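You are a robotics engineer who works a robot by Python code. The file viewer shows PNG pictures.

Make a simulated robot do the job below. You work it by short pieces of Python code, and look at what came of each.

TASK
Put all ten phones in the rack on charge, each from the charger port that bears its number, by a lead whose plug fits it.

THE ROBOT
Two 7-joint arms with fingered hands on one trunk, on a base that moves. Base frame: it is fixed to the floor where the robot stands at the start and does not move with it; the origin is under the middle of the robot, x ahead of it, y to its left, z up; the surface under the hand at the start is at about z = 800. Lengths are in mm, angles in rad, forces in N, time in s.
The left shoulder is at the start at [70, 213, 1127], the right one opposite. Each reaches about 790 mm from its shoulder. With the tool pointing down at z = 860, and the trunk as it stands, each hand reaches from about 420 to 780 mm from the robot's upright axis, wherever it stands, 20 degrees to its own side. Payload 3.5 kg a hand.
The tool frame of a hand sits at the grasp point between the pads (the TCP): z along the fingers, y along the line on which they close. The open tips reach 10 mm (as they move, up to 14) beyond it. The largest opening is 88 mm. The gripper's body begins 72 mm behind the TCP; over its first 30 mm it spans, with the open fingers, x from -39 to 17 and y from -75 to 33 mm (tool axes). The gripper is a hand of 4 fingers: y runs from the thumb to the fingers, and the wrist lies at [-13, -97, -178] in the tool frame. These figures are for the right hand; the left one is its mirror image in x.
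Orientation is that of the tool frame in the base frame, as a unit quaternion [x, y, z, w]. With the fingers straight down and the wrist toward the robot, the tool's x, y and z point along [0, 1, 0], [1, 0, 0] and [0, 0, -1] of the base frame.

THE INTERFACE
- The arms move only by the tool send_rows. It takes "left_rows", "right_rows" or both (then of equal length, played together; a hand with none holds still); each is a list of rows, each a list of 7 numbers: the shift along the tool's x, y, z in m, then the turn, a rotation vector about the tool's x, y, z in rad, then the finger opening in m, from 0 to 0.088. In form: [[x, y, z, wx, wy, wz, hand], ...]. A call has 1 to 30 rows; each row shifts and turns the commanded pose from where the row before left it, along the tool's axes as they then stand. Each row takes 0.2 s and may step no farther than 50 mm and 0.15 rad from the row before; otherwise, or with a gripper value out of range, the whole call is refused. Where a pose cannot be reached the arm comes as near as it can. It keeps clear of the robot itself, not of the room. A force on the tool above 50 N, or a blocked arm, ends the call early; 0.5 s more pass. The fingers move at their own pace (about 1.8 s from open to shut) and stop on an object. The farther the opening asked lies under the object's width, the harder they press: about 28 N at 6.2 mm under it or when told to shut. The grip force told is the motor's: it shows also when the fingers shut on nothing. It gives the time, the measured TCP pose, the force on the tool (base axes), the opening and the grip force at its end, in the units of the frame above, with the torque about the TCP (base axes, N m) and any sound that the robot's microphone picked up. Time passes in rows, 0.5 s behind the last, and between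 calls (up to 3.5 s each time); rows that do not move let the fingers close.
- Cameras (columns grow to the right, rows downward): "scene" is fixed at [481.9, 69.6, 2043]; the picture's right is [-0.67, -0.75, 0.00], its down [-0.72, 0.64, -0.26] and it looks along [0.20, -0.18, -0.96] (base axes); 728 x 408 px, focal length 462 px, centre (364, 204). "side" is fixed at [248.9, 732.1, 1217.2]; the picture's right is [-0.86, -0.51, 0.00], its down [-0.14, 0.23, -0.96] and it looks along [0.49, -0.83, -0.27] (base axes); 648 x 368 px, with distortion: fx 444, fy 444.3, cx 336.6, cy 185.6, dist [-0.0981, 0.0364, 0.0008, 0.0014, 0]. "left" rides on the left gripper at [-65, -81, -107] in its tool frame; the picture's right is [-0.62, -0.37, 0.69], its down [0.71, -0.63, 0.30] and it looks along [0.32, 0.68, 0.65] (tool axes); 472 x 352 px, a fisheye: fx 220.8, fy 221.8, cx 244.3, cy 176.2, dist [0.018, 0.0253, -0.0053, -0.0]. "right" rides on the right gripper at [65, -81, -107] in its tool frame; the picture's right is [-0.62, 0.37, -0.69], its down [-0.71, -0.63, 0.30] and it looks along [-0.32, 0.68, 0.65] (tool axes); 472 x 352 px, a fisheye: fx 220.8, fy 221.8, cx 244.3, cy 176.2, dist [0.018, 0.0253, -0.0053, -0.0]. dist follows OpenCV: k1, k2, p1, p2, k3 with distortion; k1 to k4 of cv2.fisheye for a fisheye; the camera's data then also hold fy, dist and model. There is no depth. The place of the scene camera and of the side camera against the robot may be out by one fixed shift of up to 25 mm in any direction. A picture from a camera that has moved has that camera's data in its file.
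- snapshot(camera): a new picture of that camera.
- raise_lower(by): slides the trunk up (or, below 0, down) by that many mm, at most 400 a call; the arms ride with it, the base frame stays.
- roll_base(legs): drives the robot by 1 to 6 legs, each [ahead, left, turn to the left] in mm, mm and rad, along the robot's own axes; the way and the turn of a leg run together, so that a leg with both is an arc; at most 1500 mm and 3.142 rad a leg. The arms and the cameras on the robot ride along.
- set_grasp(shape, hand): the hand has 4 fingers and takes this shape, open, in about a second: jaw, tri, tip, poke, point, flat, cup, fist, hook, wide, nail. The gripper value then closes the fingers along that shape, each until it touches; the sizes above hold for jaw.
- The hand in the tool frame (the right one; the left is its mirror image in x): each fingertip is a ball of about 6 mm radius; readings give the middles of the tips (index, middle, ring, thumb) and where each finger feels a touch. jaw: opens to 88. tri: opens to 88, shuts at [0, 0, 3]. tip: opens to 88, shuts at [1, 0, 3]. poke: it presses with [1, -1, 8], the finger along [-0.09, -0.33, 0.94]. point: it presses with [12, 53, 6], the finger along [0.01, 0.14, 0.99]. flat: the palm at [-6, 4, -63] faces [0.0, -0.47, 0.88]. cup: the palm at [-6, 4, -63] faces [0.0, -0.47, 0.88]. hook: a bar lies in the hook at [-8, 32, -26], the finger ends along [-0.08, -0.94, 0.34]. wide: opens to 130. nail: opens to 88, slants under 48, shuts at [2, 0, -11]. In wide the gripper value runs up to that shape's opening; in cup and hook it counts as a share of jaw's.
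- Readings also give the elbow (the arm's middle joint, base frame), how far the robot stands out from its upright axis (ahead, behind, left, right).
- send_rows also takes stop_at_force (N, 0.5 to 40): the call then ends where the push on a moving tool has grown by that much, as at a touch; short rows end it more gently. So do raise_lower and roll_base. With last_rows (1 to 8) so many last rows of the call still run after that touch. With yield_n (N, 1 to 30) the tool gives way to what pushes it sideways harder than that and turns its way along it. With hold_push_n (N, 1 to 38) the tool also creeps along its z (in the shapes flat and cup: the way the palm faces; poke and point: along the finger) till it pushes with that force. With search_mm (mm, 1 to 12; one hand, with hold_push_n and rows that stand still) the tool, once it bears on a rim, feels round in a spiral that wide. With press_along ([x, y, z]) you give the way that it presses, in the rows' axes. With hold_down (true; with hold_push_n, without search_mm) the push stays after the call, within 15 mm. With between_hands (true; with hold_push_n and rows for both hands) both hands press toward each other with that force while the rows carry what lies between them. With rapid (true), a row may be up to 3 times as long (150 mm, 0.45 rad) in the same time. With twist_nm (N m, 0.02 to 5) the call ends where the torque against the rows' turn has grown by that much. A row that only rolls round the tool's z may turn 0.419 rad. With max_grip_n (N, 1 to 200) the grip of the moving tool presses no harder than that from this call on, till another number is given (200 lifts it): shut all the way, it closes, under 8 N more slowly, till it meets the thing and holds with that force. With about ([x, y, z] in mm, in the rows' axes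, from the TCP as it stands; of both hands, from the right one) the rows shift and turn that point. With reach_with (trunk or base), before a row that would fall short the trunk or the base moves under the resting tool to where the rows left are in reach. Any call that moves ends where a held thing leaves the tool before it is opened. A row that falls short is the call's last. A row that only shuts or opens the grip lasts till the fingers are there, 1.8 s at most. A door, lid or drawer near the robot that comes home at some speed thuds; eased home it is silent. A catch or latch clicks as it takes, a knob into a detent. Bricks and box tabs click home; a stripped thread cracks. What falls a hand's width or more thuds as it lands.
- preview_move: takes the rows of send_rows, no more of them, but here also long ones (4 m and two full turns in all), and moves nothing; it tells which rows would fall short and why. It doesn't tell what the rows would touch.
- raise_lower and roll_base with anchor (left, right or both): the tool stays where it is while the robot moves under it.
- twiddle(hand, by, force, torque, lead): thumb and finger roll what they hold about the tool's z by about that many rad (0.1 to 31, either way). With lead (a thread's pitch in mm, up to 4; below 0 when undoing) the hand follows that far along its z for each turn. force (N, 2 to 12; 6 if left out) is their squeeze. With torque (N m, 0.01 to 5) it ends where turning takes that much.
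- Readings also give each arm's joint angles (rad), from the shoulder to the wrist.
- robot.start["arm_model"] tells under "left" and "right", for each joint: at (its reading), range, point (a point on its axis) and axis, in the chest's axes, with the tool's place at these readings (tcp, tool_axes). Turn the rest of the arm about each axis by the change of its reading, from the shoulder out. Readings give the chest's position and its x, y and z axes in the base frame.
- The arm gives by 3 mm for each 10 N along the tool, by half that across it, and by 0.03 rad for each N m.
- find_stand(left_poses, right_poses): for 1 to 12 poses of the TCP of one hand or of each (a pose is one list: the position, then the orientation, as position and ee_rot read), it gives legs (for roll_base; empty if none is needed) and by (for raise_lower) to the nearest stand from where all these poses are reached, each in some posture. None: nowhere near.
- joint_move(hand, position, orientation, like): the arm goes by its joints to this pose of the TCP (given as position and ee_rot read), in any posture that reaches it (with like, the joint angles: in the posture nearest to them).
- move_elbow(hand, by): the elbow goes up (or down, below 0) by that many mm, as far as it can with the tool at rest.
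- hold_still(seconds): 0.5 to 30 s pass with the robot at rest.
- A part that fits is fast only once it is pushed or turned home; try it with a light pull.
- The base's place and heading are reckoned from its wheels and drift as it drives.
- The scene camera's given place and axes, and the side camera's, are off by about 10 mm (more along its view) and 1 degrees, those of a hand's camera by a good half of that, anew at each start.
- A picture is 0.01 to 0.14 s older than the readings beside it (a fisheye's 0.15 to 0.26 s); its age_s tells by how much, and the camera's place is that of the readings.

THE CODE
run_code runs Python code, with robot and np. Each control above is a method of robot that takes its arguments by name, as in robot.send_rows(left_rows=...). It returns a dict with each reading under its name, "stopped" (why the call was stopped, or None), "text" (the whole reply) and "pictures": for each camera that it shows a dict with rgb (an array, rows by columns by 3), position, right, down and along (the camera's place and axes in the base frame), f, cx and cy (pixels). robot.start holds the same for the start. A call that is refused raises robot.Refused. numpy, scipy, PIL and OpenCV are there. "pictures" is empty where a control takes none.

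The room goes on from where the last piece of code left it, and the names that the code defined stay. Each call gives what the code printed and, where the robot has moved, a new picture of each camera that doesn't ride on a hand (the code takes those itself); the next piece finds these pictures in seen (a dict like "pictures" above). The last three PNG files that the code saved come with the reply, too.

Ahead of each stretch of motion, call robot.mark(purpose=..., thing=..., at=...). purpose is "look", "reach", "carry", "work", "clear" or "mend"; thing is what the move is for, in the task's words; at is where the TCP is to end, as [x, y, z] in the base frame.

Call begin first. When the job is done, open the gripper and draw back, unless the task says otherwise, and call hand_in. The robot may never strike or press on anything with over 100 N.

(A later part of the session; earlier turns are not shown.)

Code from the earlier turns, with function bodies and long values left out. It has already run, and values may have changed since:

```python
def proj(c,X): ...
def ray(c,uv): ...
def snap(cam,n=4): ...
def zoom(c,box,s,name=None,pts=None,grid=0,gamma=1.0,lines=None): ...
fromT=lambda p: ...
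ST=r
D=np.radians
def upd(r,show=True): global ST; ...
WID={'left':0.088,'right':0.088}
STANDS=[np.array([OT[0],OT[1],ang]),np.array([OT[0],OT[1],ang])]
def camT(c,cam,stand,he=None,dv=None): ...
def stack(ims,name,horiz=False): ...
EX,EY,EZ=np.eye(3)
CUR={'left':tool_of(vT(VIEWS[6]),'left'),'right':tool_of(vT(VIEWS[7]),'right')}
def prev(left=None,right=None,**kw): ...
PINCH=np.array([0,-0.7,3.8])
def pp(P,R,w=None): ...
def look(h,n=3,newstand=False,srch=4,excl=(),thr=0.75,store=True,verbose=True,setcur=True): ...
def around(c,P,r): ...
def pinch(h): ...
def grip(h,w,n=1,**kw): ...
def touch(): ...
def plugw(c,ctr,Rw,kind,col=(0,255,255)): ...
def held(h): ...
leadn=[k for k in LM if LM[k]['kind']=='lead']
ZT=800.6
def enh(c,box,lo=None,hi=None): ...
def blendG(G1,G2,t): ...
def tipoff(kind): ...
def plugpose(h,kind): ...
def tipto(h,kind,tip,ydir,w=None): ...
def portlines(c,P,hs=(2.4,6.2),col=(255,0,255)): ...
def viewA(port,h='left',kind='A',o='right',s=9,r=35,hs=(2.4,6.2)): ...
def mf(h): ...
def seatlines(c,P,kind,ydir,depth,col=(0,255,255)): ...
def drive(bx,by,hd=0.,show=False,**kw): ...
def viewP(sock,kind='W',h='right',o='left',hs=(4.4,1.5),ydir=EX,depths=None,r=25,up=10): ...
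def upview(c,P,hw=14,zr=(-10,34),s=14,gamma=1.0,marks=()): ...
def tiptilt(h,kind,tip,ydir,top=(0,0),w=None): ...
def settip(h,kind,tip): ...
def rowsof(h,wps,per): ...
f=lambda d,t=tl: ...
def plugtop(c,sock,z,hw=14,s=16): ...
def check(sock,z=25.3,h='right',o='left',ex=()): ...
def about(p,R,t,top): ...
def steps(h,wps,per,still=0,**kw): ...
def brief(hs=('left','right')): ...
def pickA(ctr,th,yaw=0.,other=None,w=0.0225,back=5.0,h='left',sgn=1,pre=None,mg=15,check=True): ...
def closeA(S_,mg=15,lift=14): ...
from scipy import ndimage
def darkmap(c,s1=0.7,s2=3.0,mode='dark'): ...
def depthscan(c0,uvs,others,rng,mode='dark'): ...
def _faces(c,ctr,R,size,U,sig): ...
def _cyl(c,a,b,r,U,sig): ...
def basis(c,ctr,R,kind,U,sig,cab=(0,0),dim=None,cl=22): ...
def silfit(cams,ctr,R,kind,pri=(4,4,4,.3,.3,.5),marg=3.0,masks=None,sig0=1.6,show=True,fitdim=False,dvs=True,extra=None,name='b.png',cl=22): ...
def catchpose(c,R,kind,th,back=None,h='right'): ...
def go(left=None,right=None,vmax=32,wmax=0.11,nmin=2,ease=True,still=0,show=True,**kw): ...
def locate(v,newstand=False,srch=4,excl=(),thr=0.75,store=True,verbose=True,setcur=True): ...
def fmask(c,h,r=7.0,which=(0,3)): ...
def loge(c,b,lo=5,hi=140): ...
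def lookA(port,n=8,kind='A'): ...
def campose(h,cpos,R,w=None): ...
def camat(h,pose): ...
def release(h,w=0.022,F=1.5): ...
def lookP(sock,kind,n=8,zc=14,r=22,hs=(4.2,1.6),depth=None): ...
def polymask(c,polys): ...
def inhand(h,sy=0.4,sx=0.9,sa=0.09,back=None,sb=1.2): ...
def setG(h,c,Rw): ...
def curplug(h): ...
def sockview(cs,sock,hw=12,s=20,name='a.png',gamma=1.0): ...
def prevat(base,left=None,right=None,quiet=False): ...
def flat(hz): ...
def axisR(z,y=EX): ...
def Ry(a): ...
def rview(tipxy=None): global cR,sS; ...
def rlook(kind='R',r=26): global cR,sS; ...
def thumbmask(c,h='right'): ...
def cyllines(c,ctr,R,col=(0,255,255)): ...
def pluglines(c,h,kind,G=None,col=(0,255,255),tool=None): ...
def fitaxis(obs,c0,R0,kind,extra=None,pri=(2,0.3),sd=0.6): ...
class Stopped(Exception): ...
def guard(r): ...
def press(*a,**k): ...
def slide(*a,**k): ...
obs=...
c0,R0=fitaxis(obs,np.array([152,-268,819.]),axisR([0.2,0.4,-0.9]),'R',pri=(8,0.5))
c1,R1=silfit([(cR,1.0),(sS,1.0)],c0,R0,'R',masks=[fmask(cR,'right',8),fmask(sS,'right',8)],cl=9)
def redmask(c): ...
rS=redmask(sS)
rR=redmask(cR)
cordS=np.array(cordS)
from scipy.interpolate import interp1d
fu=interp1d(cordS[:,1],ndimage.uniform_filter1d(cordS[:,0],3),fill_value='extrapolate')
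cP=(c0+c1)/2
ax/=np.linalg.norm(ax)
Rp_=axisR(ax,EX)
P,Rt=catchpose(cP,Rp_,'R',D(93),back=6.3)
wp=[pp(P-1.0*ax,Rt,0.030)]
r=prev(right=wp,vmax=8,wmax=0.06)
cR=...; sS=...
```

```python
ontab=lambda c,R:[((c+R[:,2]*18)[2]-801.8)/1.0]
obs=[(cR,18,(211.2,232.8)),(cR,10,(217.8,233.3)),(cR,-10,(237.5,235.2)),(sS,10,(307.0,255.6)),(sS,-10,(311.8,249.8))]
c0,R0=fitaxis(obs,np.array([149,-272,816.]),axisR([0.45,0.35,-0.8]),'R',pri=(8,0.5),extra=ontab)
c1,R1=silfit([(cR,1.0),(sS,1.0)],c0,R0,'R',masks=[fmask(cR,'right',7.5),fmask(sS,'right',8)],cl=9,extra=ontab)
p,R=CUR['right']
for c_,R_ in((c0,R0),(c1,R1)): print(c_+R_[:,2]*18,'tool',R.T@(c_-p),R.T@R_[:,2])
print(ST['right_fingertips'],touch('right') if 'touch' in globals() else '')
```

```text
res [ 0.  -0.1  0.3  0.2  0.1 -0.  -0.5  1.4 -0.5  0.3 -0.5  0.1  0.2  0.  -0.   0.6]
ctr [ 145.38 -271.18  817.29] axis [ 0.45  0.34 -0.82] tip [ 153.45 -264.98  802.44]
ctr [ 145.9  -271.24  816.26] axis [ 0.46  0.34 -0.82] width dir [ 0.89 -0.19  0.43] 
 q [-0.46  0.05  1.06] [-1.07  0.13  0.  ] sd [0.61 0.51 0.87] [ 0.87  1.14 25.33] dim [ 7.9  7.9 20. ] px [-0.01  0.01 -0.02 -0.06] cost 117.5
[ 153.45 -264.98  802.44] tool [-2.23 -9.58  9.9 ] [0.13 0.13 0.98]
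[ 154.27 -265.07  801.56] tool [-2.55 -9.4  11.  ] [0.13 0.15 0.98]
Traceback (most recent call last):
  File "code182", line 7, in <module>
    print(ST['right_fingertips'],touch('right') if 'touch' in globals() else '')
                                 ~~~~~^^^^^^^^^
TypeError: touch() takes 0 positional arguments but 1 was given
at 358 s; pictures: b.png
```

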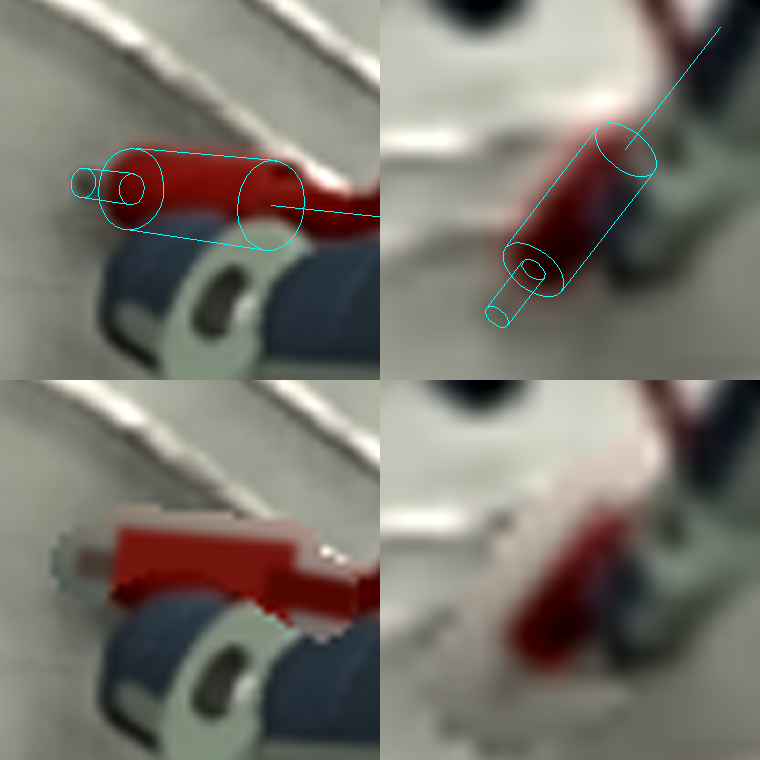

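```python
cP=(c0+c1)/2;ax=(R0[:,2]+R1[:,2]);ax/=np.linalg.norm(ax);Rp_=axisR(ax,R[:,1])
p,R=CUR['right'];q=R.T@(cP-6.3*ax-p);tq=R.T@(cP+18*ax-p);print(q,tq)
d=R@np.array([q[0]-0.15,tq[1]-PINCH[1],q[2]-PINCH[2]]);print(d)
go(right=[(p+d,R,0.017)],vmax=3,nmin=3,still=2)
def catchlook(cP,Rp_,kind='R'):
    global cR,sS
    cR=look('right',8,excl=leadn,store=False,verbose=False);sS=camT(snap('side',8),'side',STANDS[0])
    ims=[]
    for c,r_ in((cR,30),(sS,16)):
        b=around(c,cP,r_);ims.append(stack([zoom(enh(c,b),b,240/r_,grid=5),zoom(enh(c,b),b,240/r_,lines=plugw(c,cP,Rp_,kind))],None))
    stack(ims,'a.png',True);print(pinch('right'),ST['right_fingertips'])
catchlook(cP,Rp_)
c1,R1=silfit([(cR,1.0),(sS,1.0)],cP,Rp_,'R',masks=[fmask(cR,'right',7.5),fmask(sS,'right',8)],cl=9,extra=ontab)
p,R=CUR['right'];print('tool',R.T@(c1-p),R.T@R1[:,2],'at pinch',R.T@(c1-6.3*R1[:,2]-p))
```

```text
[ -3.19 -10.4    4.27] [-0.08 -6.9  28.12]
[-5.77 -2.49 -3.21]
t 359.3 stopped: None []
  right T [ 144.5 -275.5  827. ] F [ 0.1 -0.1  0.1] w 13.6 g 0.1 q [ 1.67 -0.29  1.06  1.56  1.2   0.89  0.51] 
[ 146.49 -274.81  822.17] [[1.0, 13.7, 4.3], [-6.6, -3.2, -38.9], [-21.3, -6.0, -47.3], [0.1, -14.5, 3.1]]
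ctr [ 143.8  -271.78  816.87] axis [ 0.36  0.41 -0.84] width dir [ 0.93 -0.11  0.35] 
 q [-0.45 -1.51 -1.12] [5.79 3.34 0.  ] sd [0.65 0.55 0.95] [ 1.32  1.83 28.49] dim [ 7.9  7.9 20. ] px [-0.01  0.03 -0.07 -0.08] cost 89.9
tool [ 1.5  -5.19  8.51] [0.19 0.04 0.98] at pinch [ 0.32 -5.46  2.32]
at 359 s; pictures: scene, side, a.png, b.png
```

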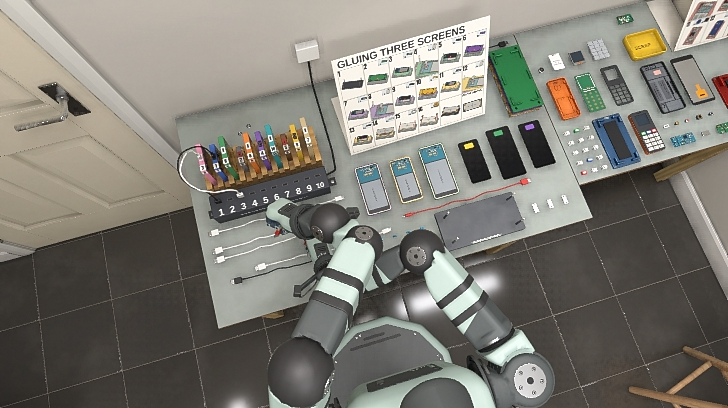

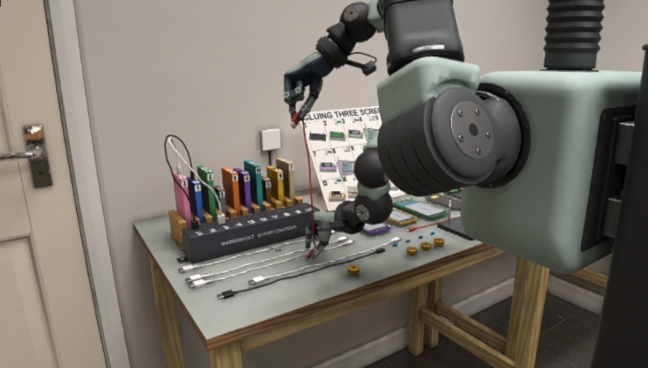

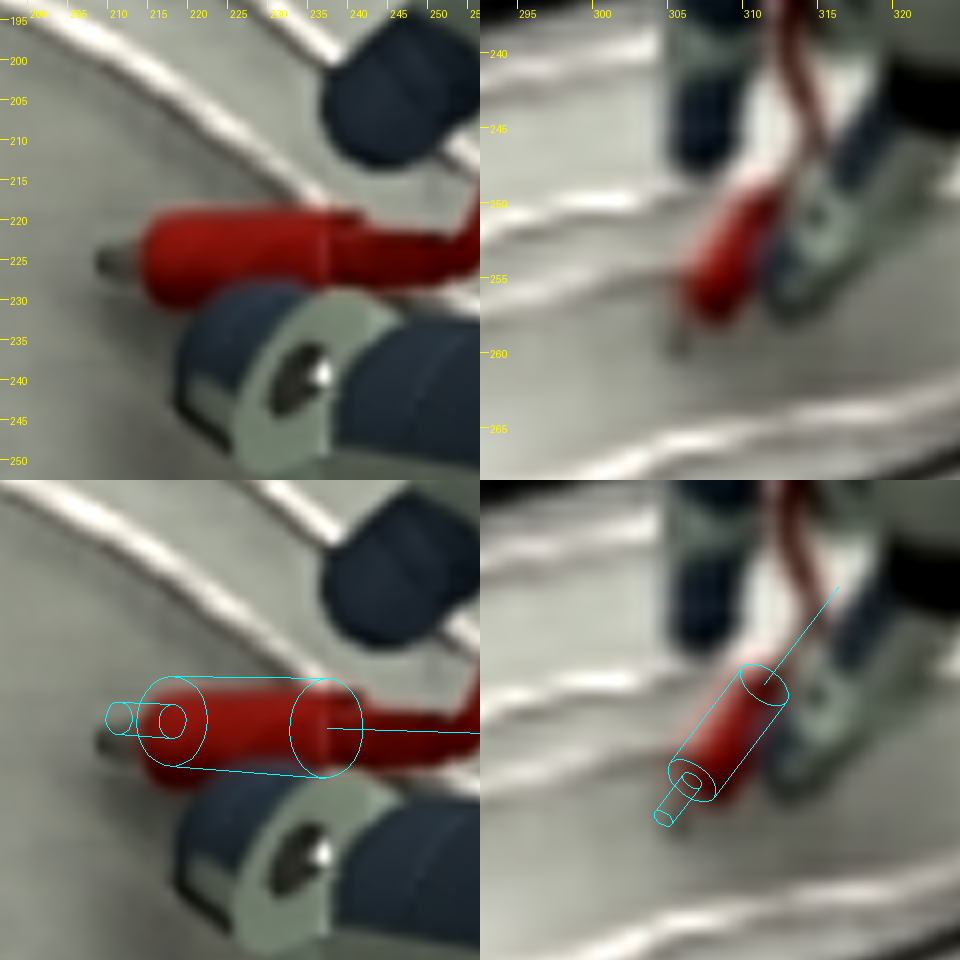

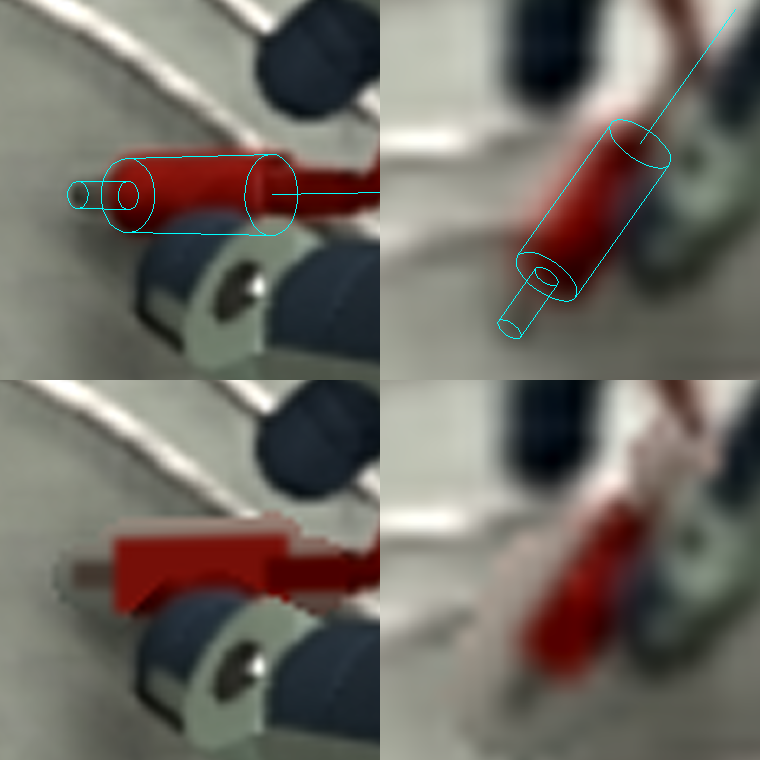

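```python
p,R=CUR['right'];d=R@np.array([-0.3,-2.0,-0.3])
go(right=[(p+d,R,0.0)],vmax=1.2,nmin=2,still=4,max_grip_n=6)
print(ST['right_fingertips'],held('right'))
p,R=CUR['right'];cG=p+R@np.array([1.5,-0.5,9.5]);RG=R@axisR([0.19,0,0.98],[0,1,0])
catchlook(cG,RG)
c1,R1=silfit([(cR,1.0),(sS,1.0)],cG,RG,'R',masks=[fmask(cR,'right',7.5),fmask(sS,'right',8)],cl=9,extra=inhand('right',sy=0.3,sx=1.5,sa=0.3))
p,R=CUR['right'];print('tool',R.T@(c1-p),R.T@R1[:,2],'at pinch',R.T@(c1-6.3*R1[:,2]-p))
```

```text
pose from readings right [-0.51 -0.43 -0.48]
t 361.5 stopped: stopped in row 8 (right hand): the held thing left the tool; the commanded pose is now the measured one []
  right T [ 142.  -276.1  826.1] F [ 0.1 -0.2 -0.2] w 0.1 g 3.7 q [ 1.67 -0.29  1.06  1.56  1.21  0.89  0.52] 
[[1.5, 3.2, 3.5], [-6.7, -2.5, -44.8], [-21.3, -4.7, -51.6], [0.8, -5.6, 2.4]] None
[ 144.38 -274.98  821.93] [[1.5, 3.2, 3.5], [-6.7, -2.5, -44.8], [-21.3, -4.7, -51.6], [0.8, -5.6, 2.4]]
ctr [ 148.03 -268.24  814.69] axis [ 0.38  0.55 -0.75] width dir [ 0.92 -0.14  0.36] 
 q [3.08 0.87 4.  ] [-4.13  9.2   0.28] sd [0.92 0.97 2.43] [ 4.91  6.83 14.68] dim [ 7.9  7.9 20. ] px [-0.    0.01 -0.01 -0.02] cost 28.0
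tool [ 4.71 -0.18 13.22] [0.34 0.07 0.94] at pinch [ 2.54 -0.62  7.32]
at 361 s; pictures: scene, side, a.png, b.png
```

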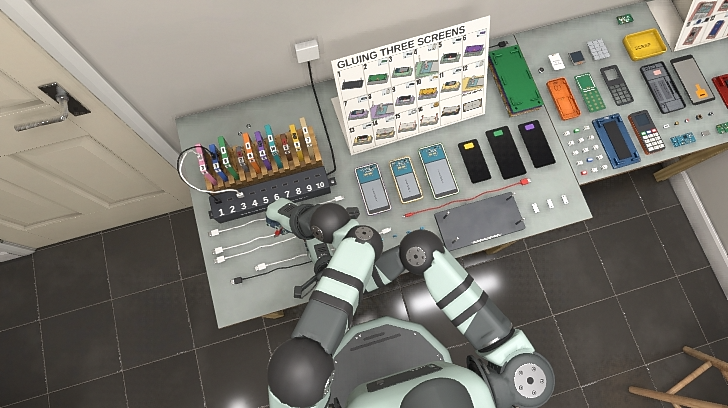

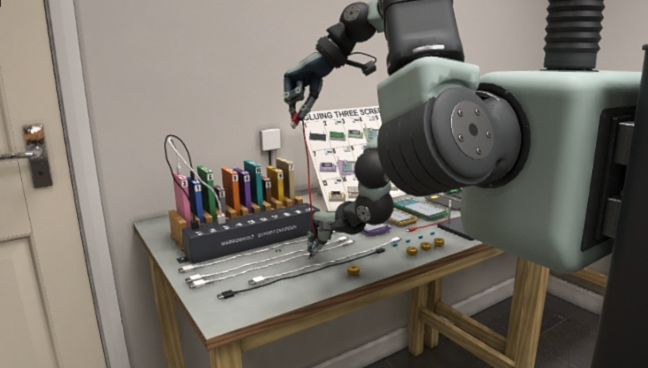

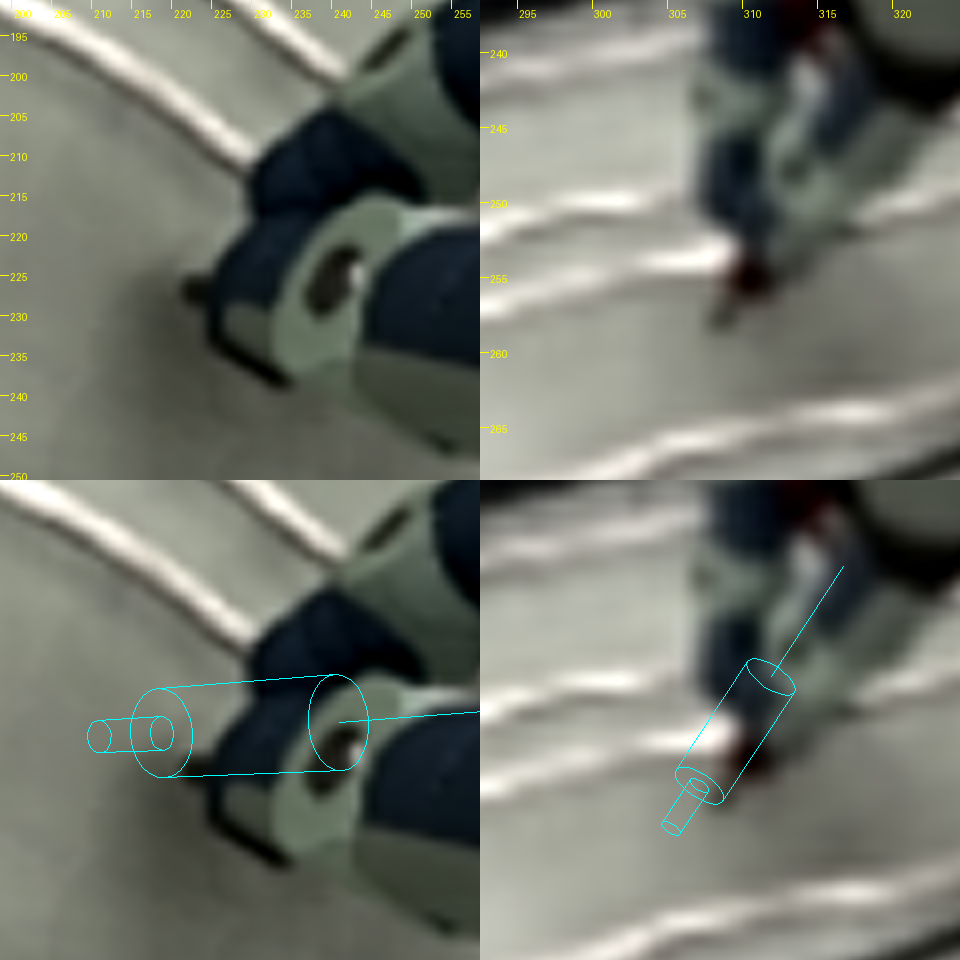

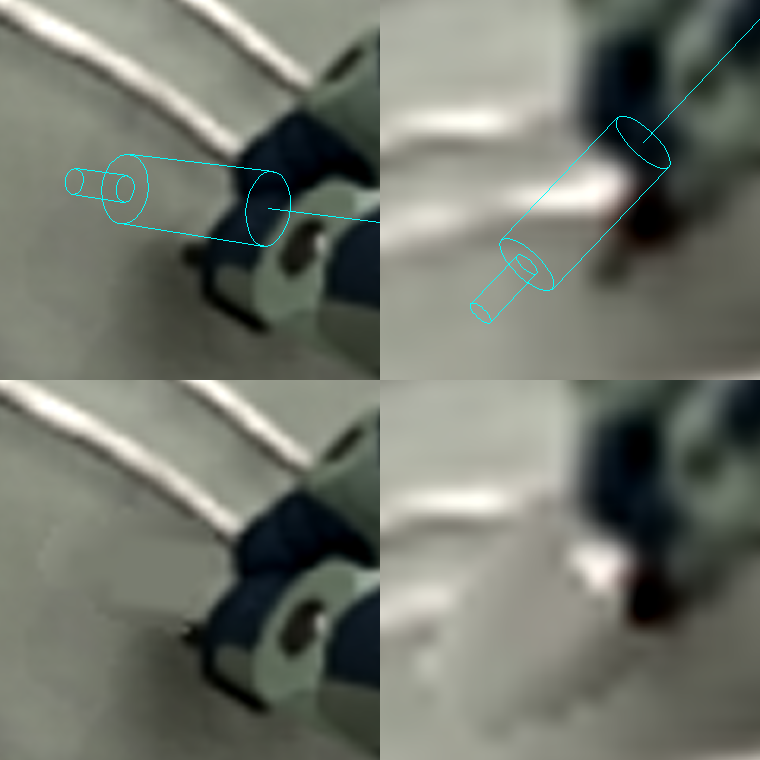

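```python
robot.mark(purpose='mend',thing='red lead, round plug',at=fromT(CUR['right'][0]).tolist())
r=robot.send_rows(right_rows=[[0,0,0,0,0,0,w] for w in (0.006,0.014,0.024,0.034)]);WID['right']=0.034;upd(r,False);brief(['right'])
cR=look('right',8,excl=leadn,store=False,verbose=False);sS=camT(snap('side',8),'side',STANDS[0])
P=pinch('right');ims=[]
for c,r_ in((cR,60),(sS,30)):
    b=around(c,P+[0,0,10],r_);ims.append(zoom(enh(c,b),b,360/r_,grid=10))
stack(ims,'a.png',True);print(P,ST['right_fingertips'])
```

```text
t 365.4 stopped: None []
  right T [ 142.  -276.1  826.1] F [-0.1 -0.   0.2] w 33.8 g 0.1 q [ 1.67 -0.29  1.06  1.56  1.21  0.89  0.52] 
[ 144.19 -275.02  822.01] [[0.3, 22.5, 2.3], [-7.2, -2.5, -40.4], [-21.1, -5.4, -45.6], [0.0, -22.8, 3.4]]
at 366 s; pictures: scene, side, a.png
```

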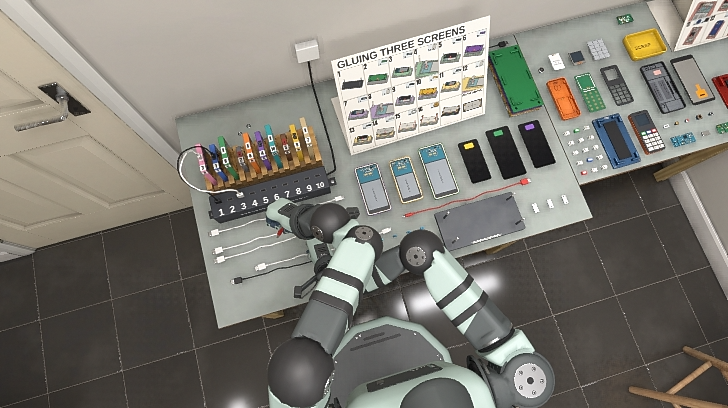

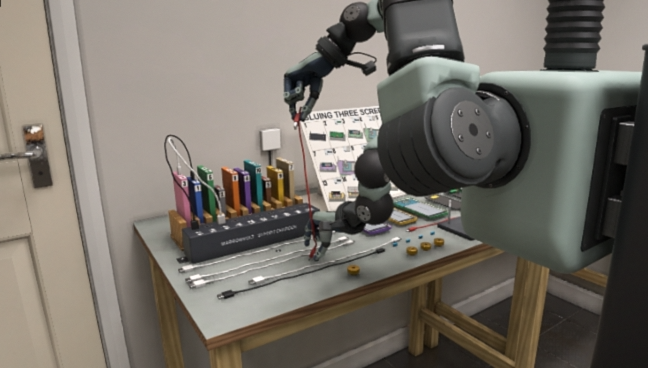

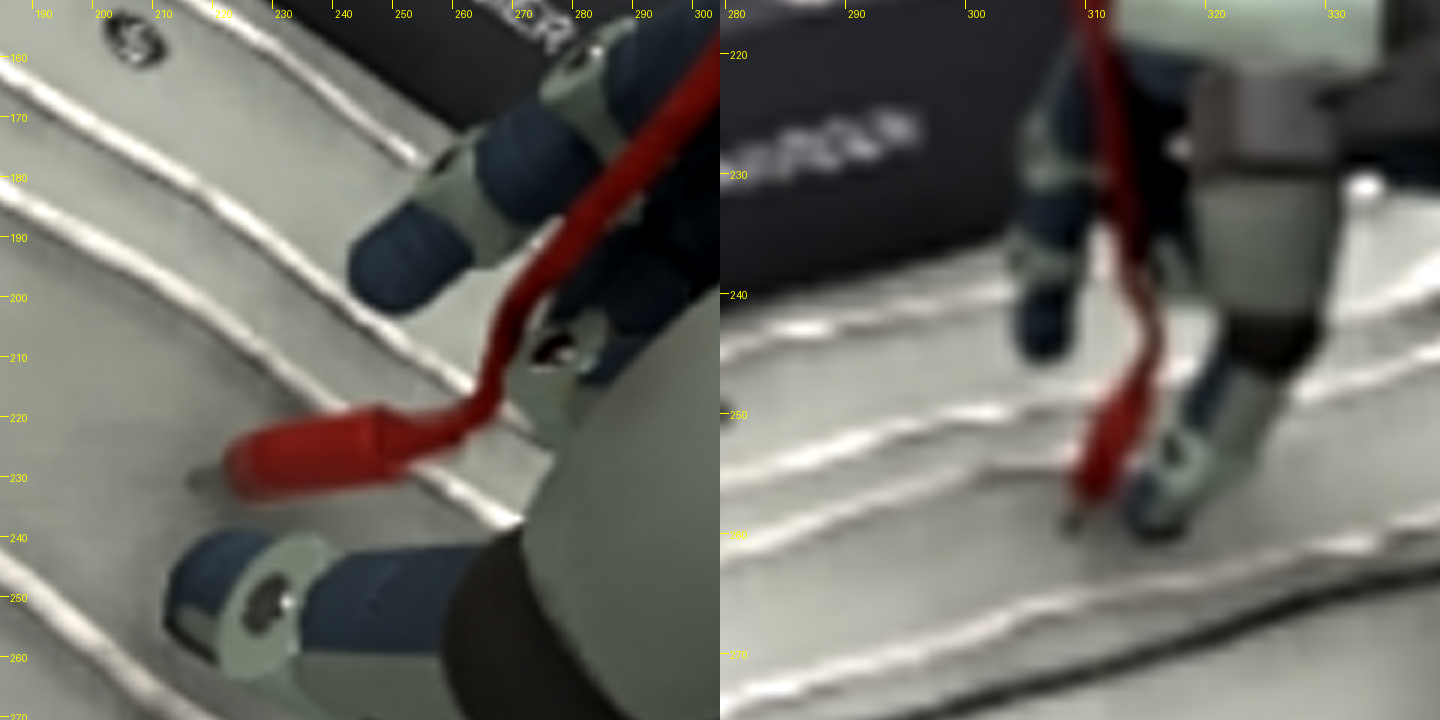

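```python
p,R=CUR['right'];P=pinch('right')
wp=[pp(P+[0,-9,4],R,0.034),pp(P+[0,-22,24],R,0.034)]
robot.mark(purpose='mend',thing='red lead, round plug',at=fromT(wp[-1][0]).tolist())
go(right=wp,vmax=9)
r=robot.set_grasp(shape='tri',hand='right');upd(r,False);WID['right']=0.088;print(ST['right_fingertips'])
cR=look('right',8,excl=leadn,store=False,verbose=False);sS=camT(snap('side',8),'side',STANDS[0])
ims=[]
for c,r_ in((cR,50),(sS,25)):
    b=around(c,P+[0,0,0],r_);ims.append(zoom(enh(c,b),b,360/r_,grid=5))
stack(ims,'a.png',True)
```

```text
t 367.6 stopped: None []
  right T [ 142.8 -299.8  851.4] F [-0.1  0.8 -0.8] w 34.1 g 0.0 q [ 1.74 -0.21  1.1   1.69  1.26  0.88  0.57] 
[[7.3, 48.2, 1.3], [-7.6, 45.3, 3.3], [-21.1, -5.4, -45.6], [-0.2, -50.0, 1.3]]
at 369 s; pictures: scene, side, a.png
```

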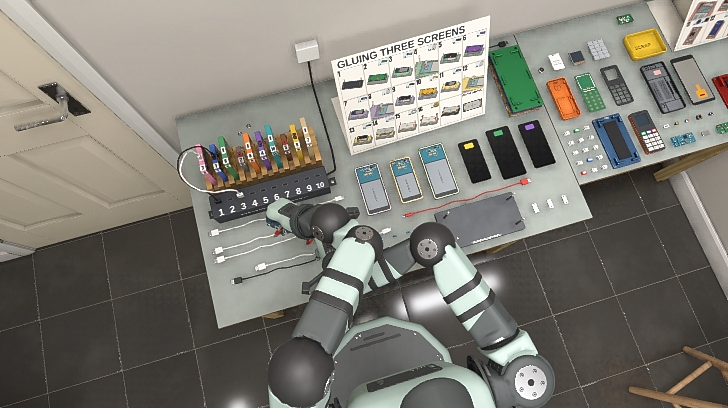

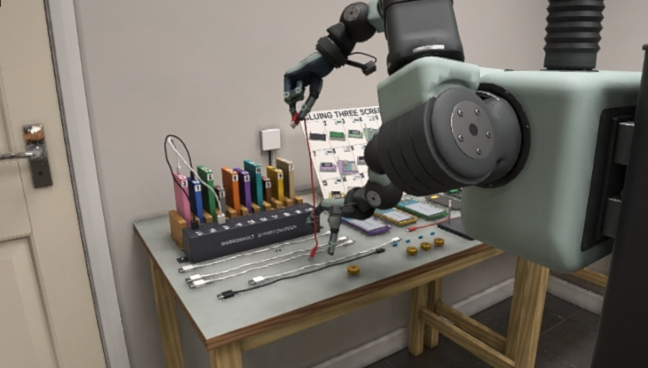

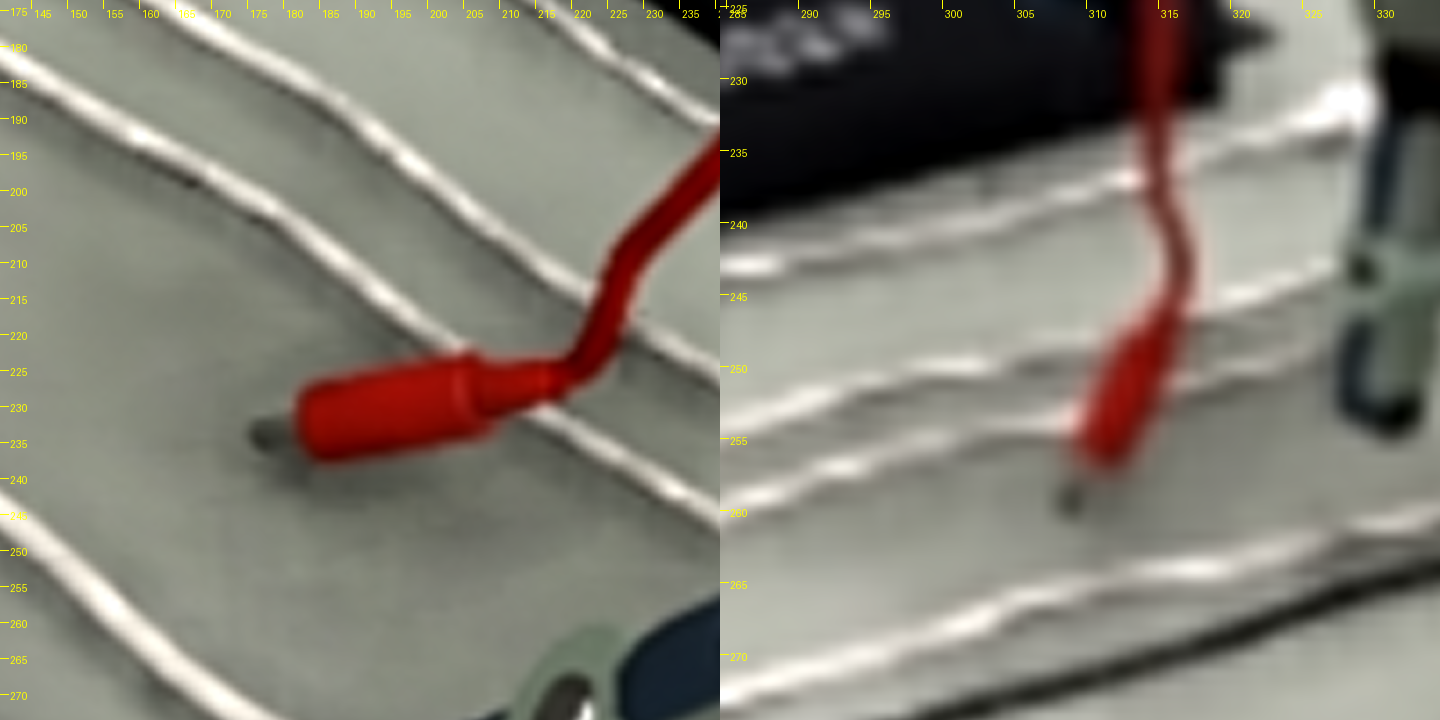

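```python
obs=[(cR,18,(177.2,234)),(cR,10,(184.5,232.3)),(cR,-10,(206.3,228.2)),(sS,18,(308.8,259.8)),(sS,10,(310.8,255.8)),(sS,-10,(314.5,248.3))]
c0,R0=fitaxis(obs,np.array([143,-276,817.]),axisR([0.25,0.4,-0.85]),'R',pri=(8,0.5),extra=ontab)
c1,R1=silfit([(cR,1.0),(sS,1.0)],c0,R0,'R',cl=9,extra=ontab)
print(c1+18*R1[:,2])
```

```text
res [-0.3 -0.3  0.4  0.1 -0.2 -0.1  0.5 -0.2 -0.1  0.9  0.6 -0.5  0.3 -0.5  0.1  0.4  0.1 -0. ]
ctr [ 145.25 -280.1   817.46] axis [ 0.07  0.48 -0.87] tip [ 146.58 -271.38  801.78]
ctr [ 144.2  -279.9   818.24] axis [ 0.04  0.5  -0.87] width dir [ 1.   -0.01  0.04] 
 q [ 0.57 -1.   -0.66] [1.94 0.78 0.  ] sd [0.52 0.64 0.58] [ 1.53  1.33 28.61] dim [ 7.91  7.9  20.  ] px [-0.01  0.    0.02 -0.01] cost 114.6
[ 144.93 -270.95  802.64]
at 369 s; pictures: b.png
```

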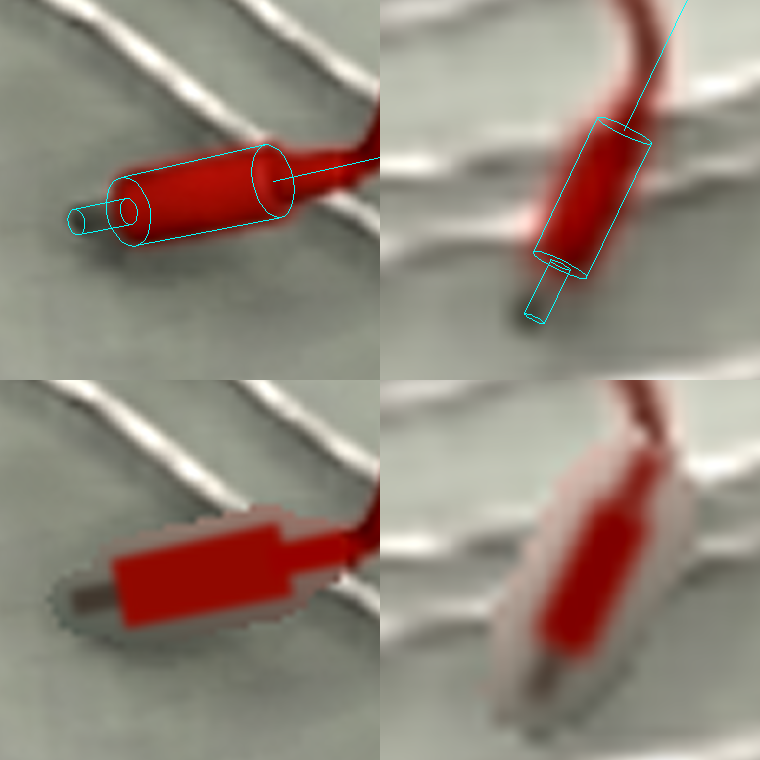

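```python
cP=(c0+c1)/2;ax=(R0[:,2]+R1[:,2]);ax/=np.linalg.norm(ax)
Rp_=axisR(ax,EX);P,Rt=catchpose(cP,Rp_,'R',D(91),back=5.8)
PT=np.array([0,0.5,3.2])
tp=lambda P,R,w=None:(np.asarray(P)-R@PT,R,w)
wp=[tp(P-13*ax-4*Rt[:,0],Rt,0.036),tp(P,Rt,0.024)]
robot.mark(purpose='mend',thing='red lead, round plug',at=fromT(wp[-1][0]).tolist())
r=prev(right=wp,vmax=7,wmax=0.06)
if 'every row' in r['text']:
    go(right=wp,vmax=7,wmax=0.06,still=3,max_grip_n=6)
    catchlook(cP,Rp_)
    c1,R1=silfit([(cR,1.0),(sS,1.0)],cP,Rp_,'R',masks=[fmask(cR,'right',7.5),fmask(sS,'right',8)],cl=9,extra=ontab)
    p,R=CUR['right'];print('tool',R.T@(c1-p),R.T@R1[:,2],'at pinch',R.T@(c1-5.8*R1[:,2]-p),'old',R.T@(cP-5.8*ax-p))
```

```text
10 ['every row is in reach']
t 371.6 stopped: None []
  right T [ 141.5 -284.3  825.9] F [-0.3  0.1  0.1] w 26.2 g 0.1 q [1.72 0.02 1.03 1.72 0.63 0.7  0.16] 
[ 143.28 -281.91  821.81] [[6.9, 17.4, 3.2], [-6.8, 18.4, 3.1], [-22.0, -6.7, -46.5], [0.0, -19.0, 1.9]]
ctr [ 145.54 -280.15  817.39] axis [ 0.04  0.5  -0.86] width dir [ 1.   -0.02  0.03] 
 q [-0.36  0.79  0.38] [ 1.09  0.76 -0.  ] sd [0.46 0.56 0.69] [ 1.49  1.26 28.6 ] dim [ 7.9  7.9 20. ] px [-0.    0.01 -0.01 -0.01] cost 122.1
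tool [-0.56  1.28  8.65] [ 0.03 -0.02  1.  ] at pinch [-0.74  1.4   2.85] old [-0.31  0.5   2.46]
at 372 s; pictures: scene, side, a.png, b.png
```

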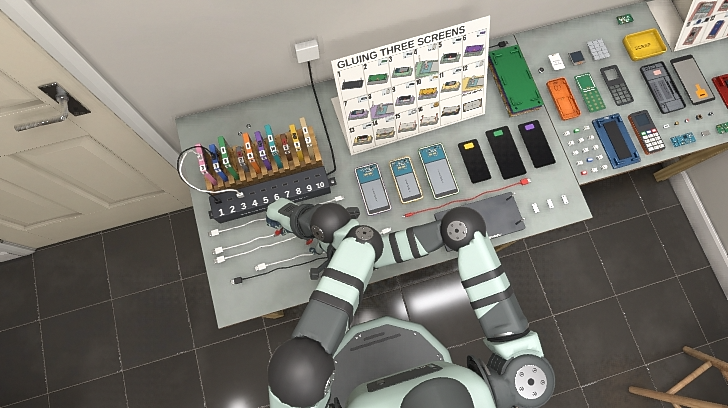

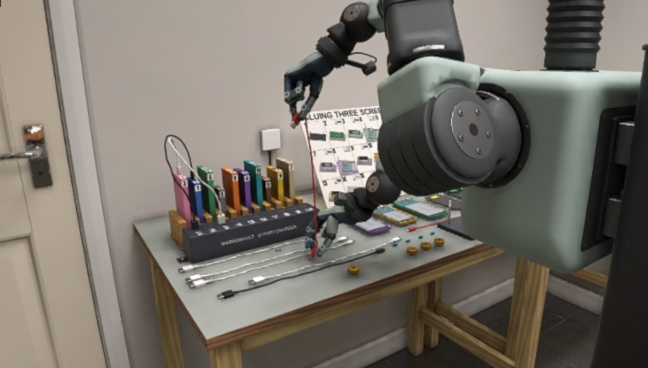

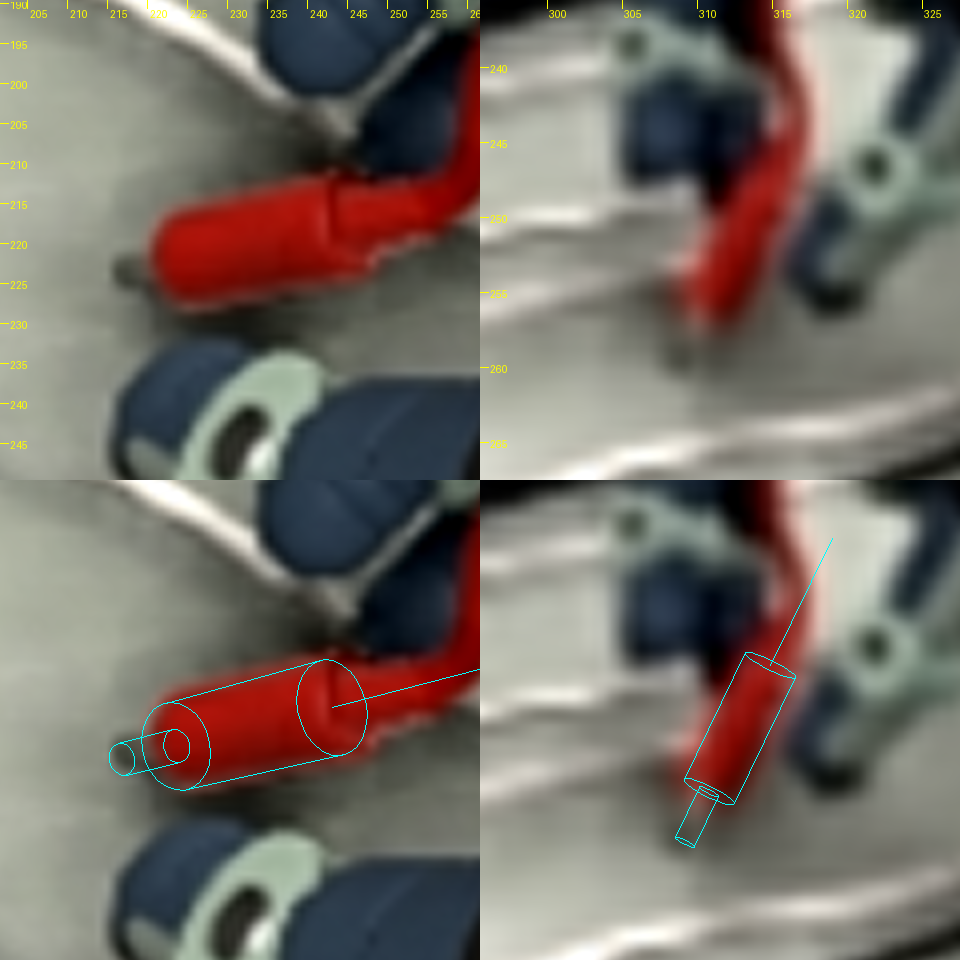

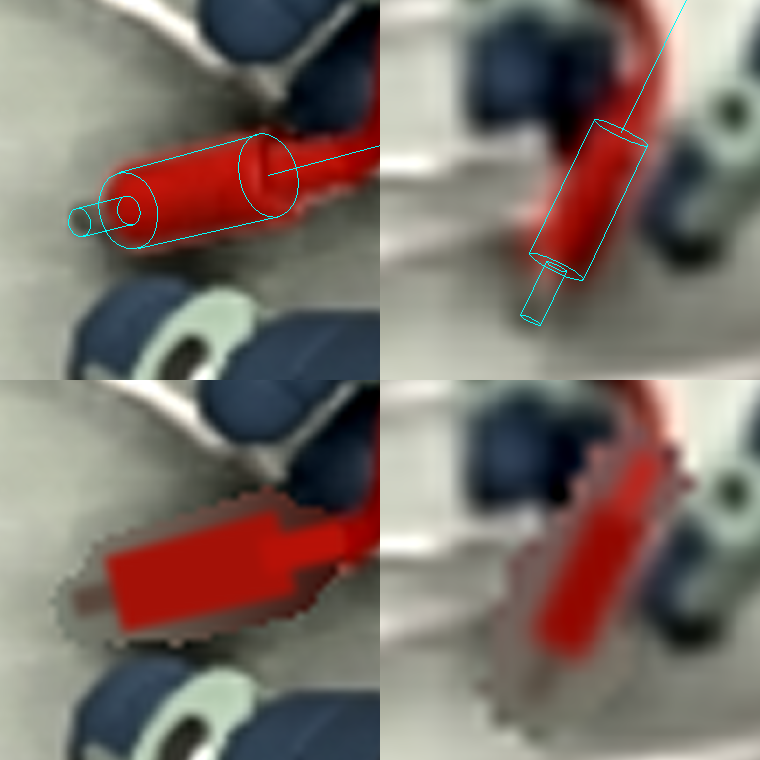

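```python
r=grip('right',0.0,n=3,max_grip_n=6);print(ST['right_fingertips'],held('right'),ST['right_touch'] if 'right_touch' in ST else [k for k in ST])
p,R=CUR['right'];cG=p+R@np.array([-0.2,1.0,8.6]);RG=R@axisR([0.03,0,1],[0,1,0])
catchlook(cG,RG)
```

```text
t 373.6 stopped: None []
  right T [ 141.6 -284.4  826. ] F [0.1 0.  0. ] w 3.6 g 4.5 q [1.72 0.02 1.03 1.72 0.63 0.7  0.16]  [[2.7, 1.6, 2.7], [-4.7, 1.5, 2.4], -, [-1.2, -5.1, 1.5]]
[[6.7, 3.0, 2.1], [-8.0, 5.5, 2.7], [-21.2, -6.4, -50.6], [1.0, -8.9, 2.2]] right_touch: [[2.7, 1.6, 2.7], [-4.7, 1.5, 2.4], -, [-1.2, -5.1, 1.5]] [[2.7, 1.6, 2.7], [-4.7, 1.5, 2.4], None, [-1.2, -5.1, 1.5]]
[ 143.23 -281.94  821.82] [[6.7, 3.0, 2.1], [-8.0, 5.5, 2.7], [-21.2, -6.4, -50.6], [1.0, -8.9, 2.2]]
at 374 s; pictures: scene, side, a.png
```

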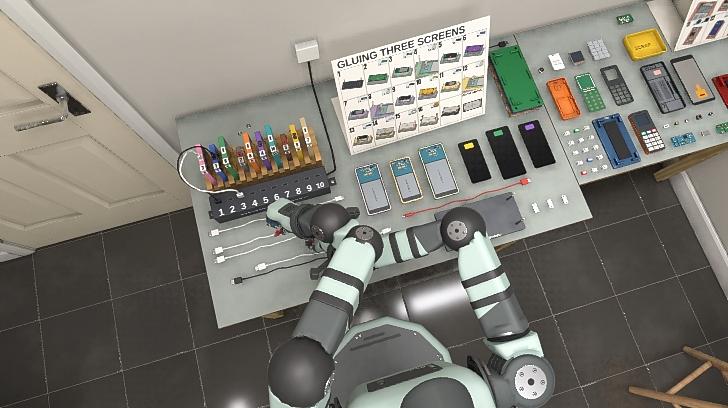

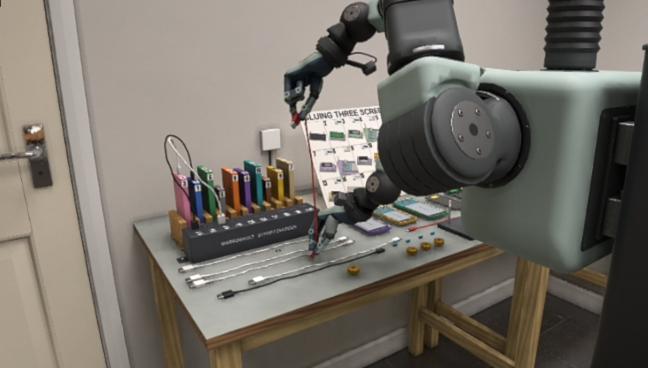

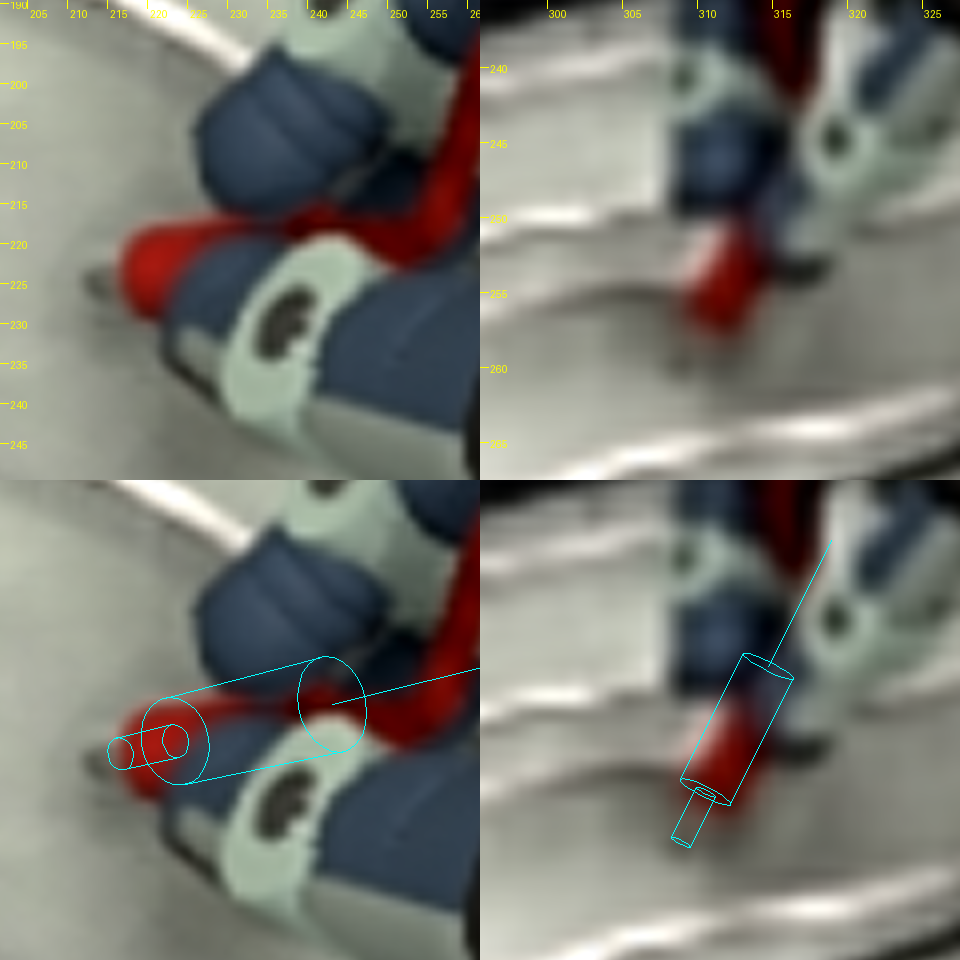

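```python
def intri(h='right',s=0.6):
    p,R=CUR[h];T=[p+R@np.array(t) for t in ST[h+'_touch'] if t is not None]
    def ex(c,Rw): return [(np.linalg.norm((Rw.T@(t-c))[:2])-4.1)/s for t in T]
    return ex
obs=[(cR,18,(214.3,225)),(cR,10,(220.8,223.6)),(cR,-19,(250,219)),(sS,10,(311,256))]
c0,R0=fitaxis(obs,cG,RG,'R',pri=(4,0.3),extra=intri())
c1,R1=silfit([(cR,1.0),(sS,0.7)],c0,R0,'R',masks=[fmask(cR,'right',6.5,(0,1,3)),fmask(sS,'right',7,(0,1,3))],cl=9,extra=intri())
p,R=CUR['right']
for c_,R_ in((c0,R0),(c1,R1)): print(c_+R_[:,2]*18,'tool',R.T@(c_-p),R.T@R_[:,2])
print(mf('right'))
```

```text
res [ 0.1 -0.3  0.5  0.3  0.6 -0.  -0.9  2.2 -0.4  0.2 -0.4 -0.1  0.1  0.1  1.1  0.1]
ctr [ 143.7  -278.98  815.96] axis [ 0.1   0.52 -0.85] tip [ 145.45 -269.63  800.67]
ctr [ 143.83 -278.39  814.56] axis [ 0.08  0.53 -0.85] width dir [ 1.   -0.04  0.07] 
 q [-0.23 -0.02  1.51] [0.94 0.52 0.  ] sd [0.37 0.4  0.96] [ 1.77  1.73 28.64] dim [ 7.9  7.9 20. ] px [ 0.01  0.01 -0.02 -0.  ] cost 22.0
[ 145.45 -269.63  800.67] tool [-0.19 -0.62 10.38] [0.05 0.04 1.  ]
[ 145.28 -268.9   799.33] tool [-0.34 -0.59 11.9 ] [0.06 0.02 1.  ]
[0.11 0.03 0.03]
at 374 s; pictures: b.png
```

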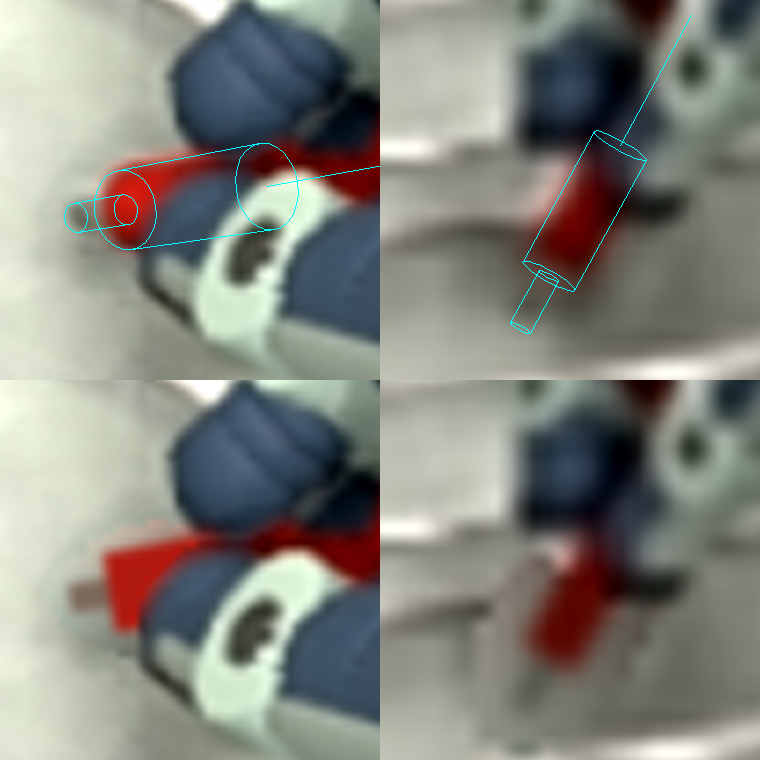

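```python
cG=p+R@np.array([-0.3,-0.6,10.2]);RG=R@axisR([0.055,0.03,1],[0,1,0]);setG('right',cG,RG)
t0,_=plugpose('right','R');print(t0)
tgt=tipto('right','R',[t0[0],t0[1],ZT+2.5],EX)
robot.mark(purpose='mend',thing='red lead, round plug: try the grip',at=fromT(tgt[0]).tolist())
wp=[(p+[0,0,2.5],R,None),tgt]
r=prev(right=wp,vmax=8,wmax=0.09)
if 'every row' in r['text']:
    go(right=wp,vmax=8,wmax=0.09,still=1,max_grip_n=8);print(ST['right_fingertips'],held('right'))
    rlook('R')
```

```text
[ 145.34 -269.78  800.79]
9 ['every row is in reach']
t 376.0 stopped: None []
  right T [ 144.  -269.1  832.5] F [0.3 0.5 0.2] w 2.1 g 5.7 q [ 1.75 -0.41  1.1   1.18  1.2   0.26  0.04]  [[3.5, 0.6, 2.7], [-4.3, 2.2, 3.7], -, [-0.7, -5.0, 2.0]]
[[5.9, 3.3, 2.2], [-6.3, 4.4, 3.9], [-20.9, -4.4, -54.7], [0.0, -10.3, 2.3]] right_touch: [[3.5, 0.6, 2.7], [-4.3, 2.2, 3.7], -, [-0.7, -5.0, 2.0]]
pinch [ 144.74 -269.17  827.33] tip [ 144.6  -269.81  802.95] axis [-0.  0. -1.]
at 376 s; pictures: scene, side, a.png
```

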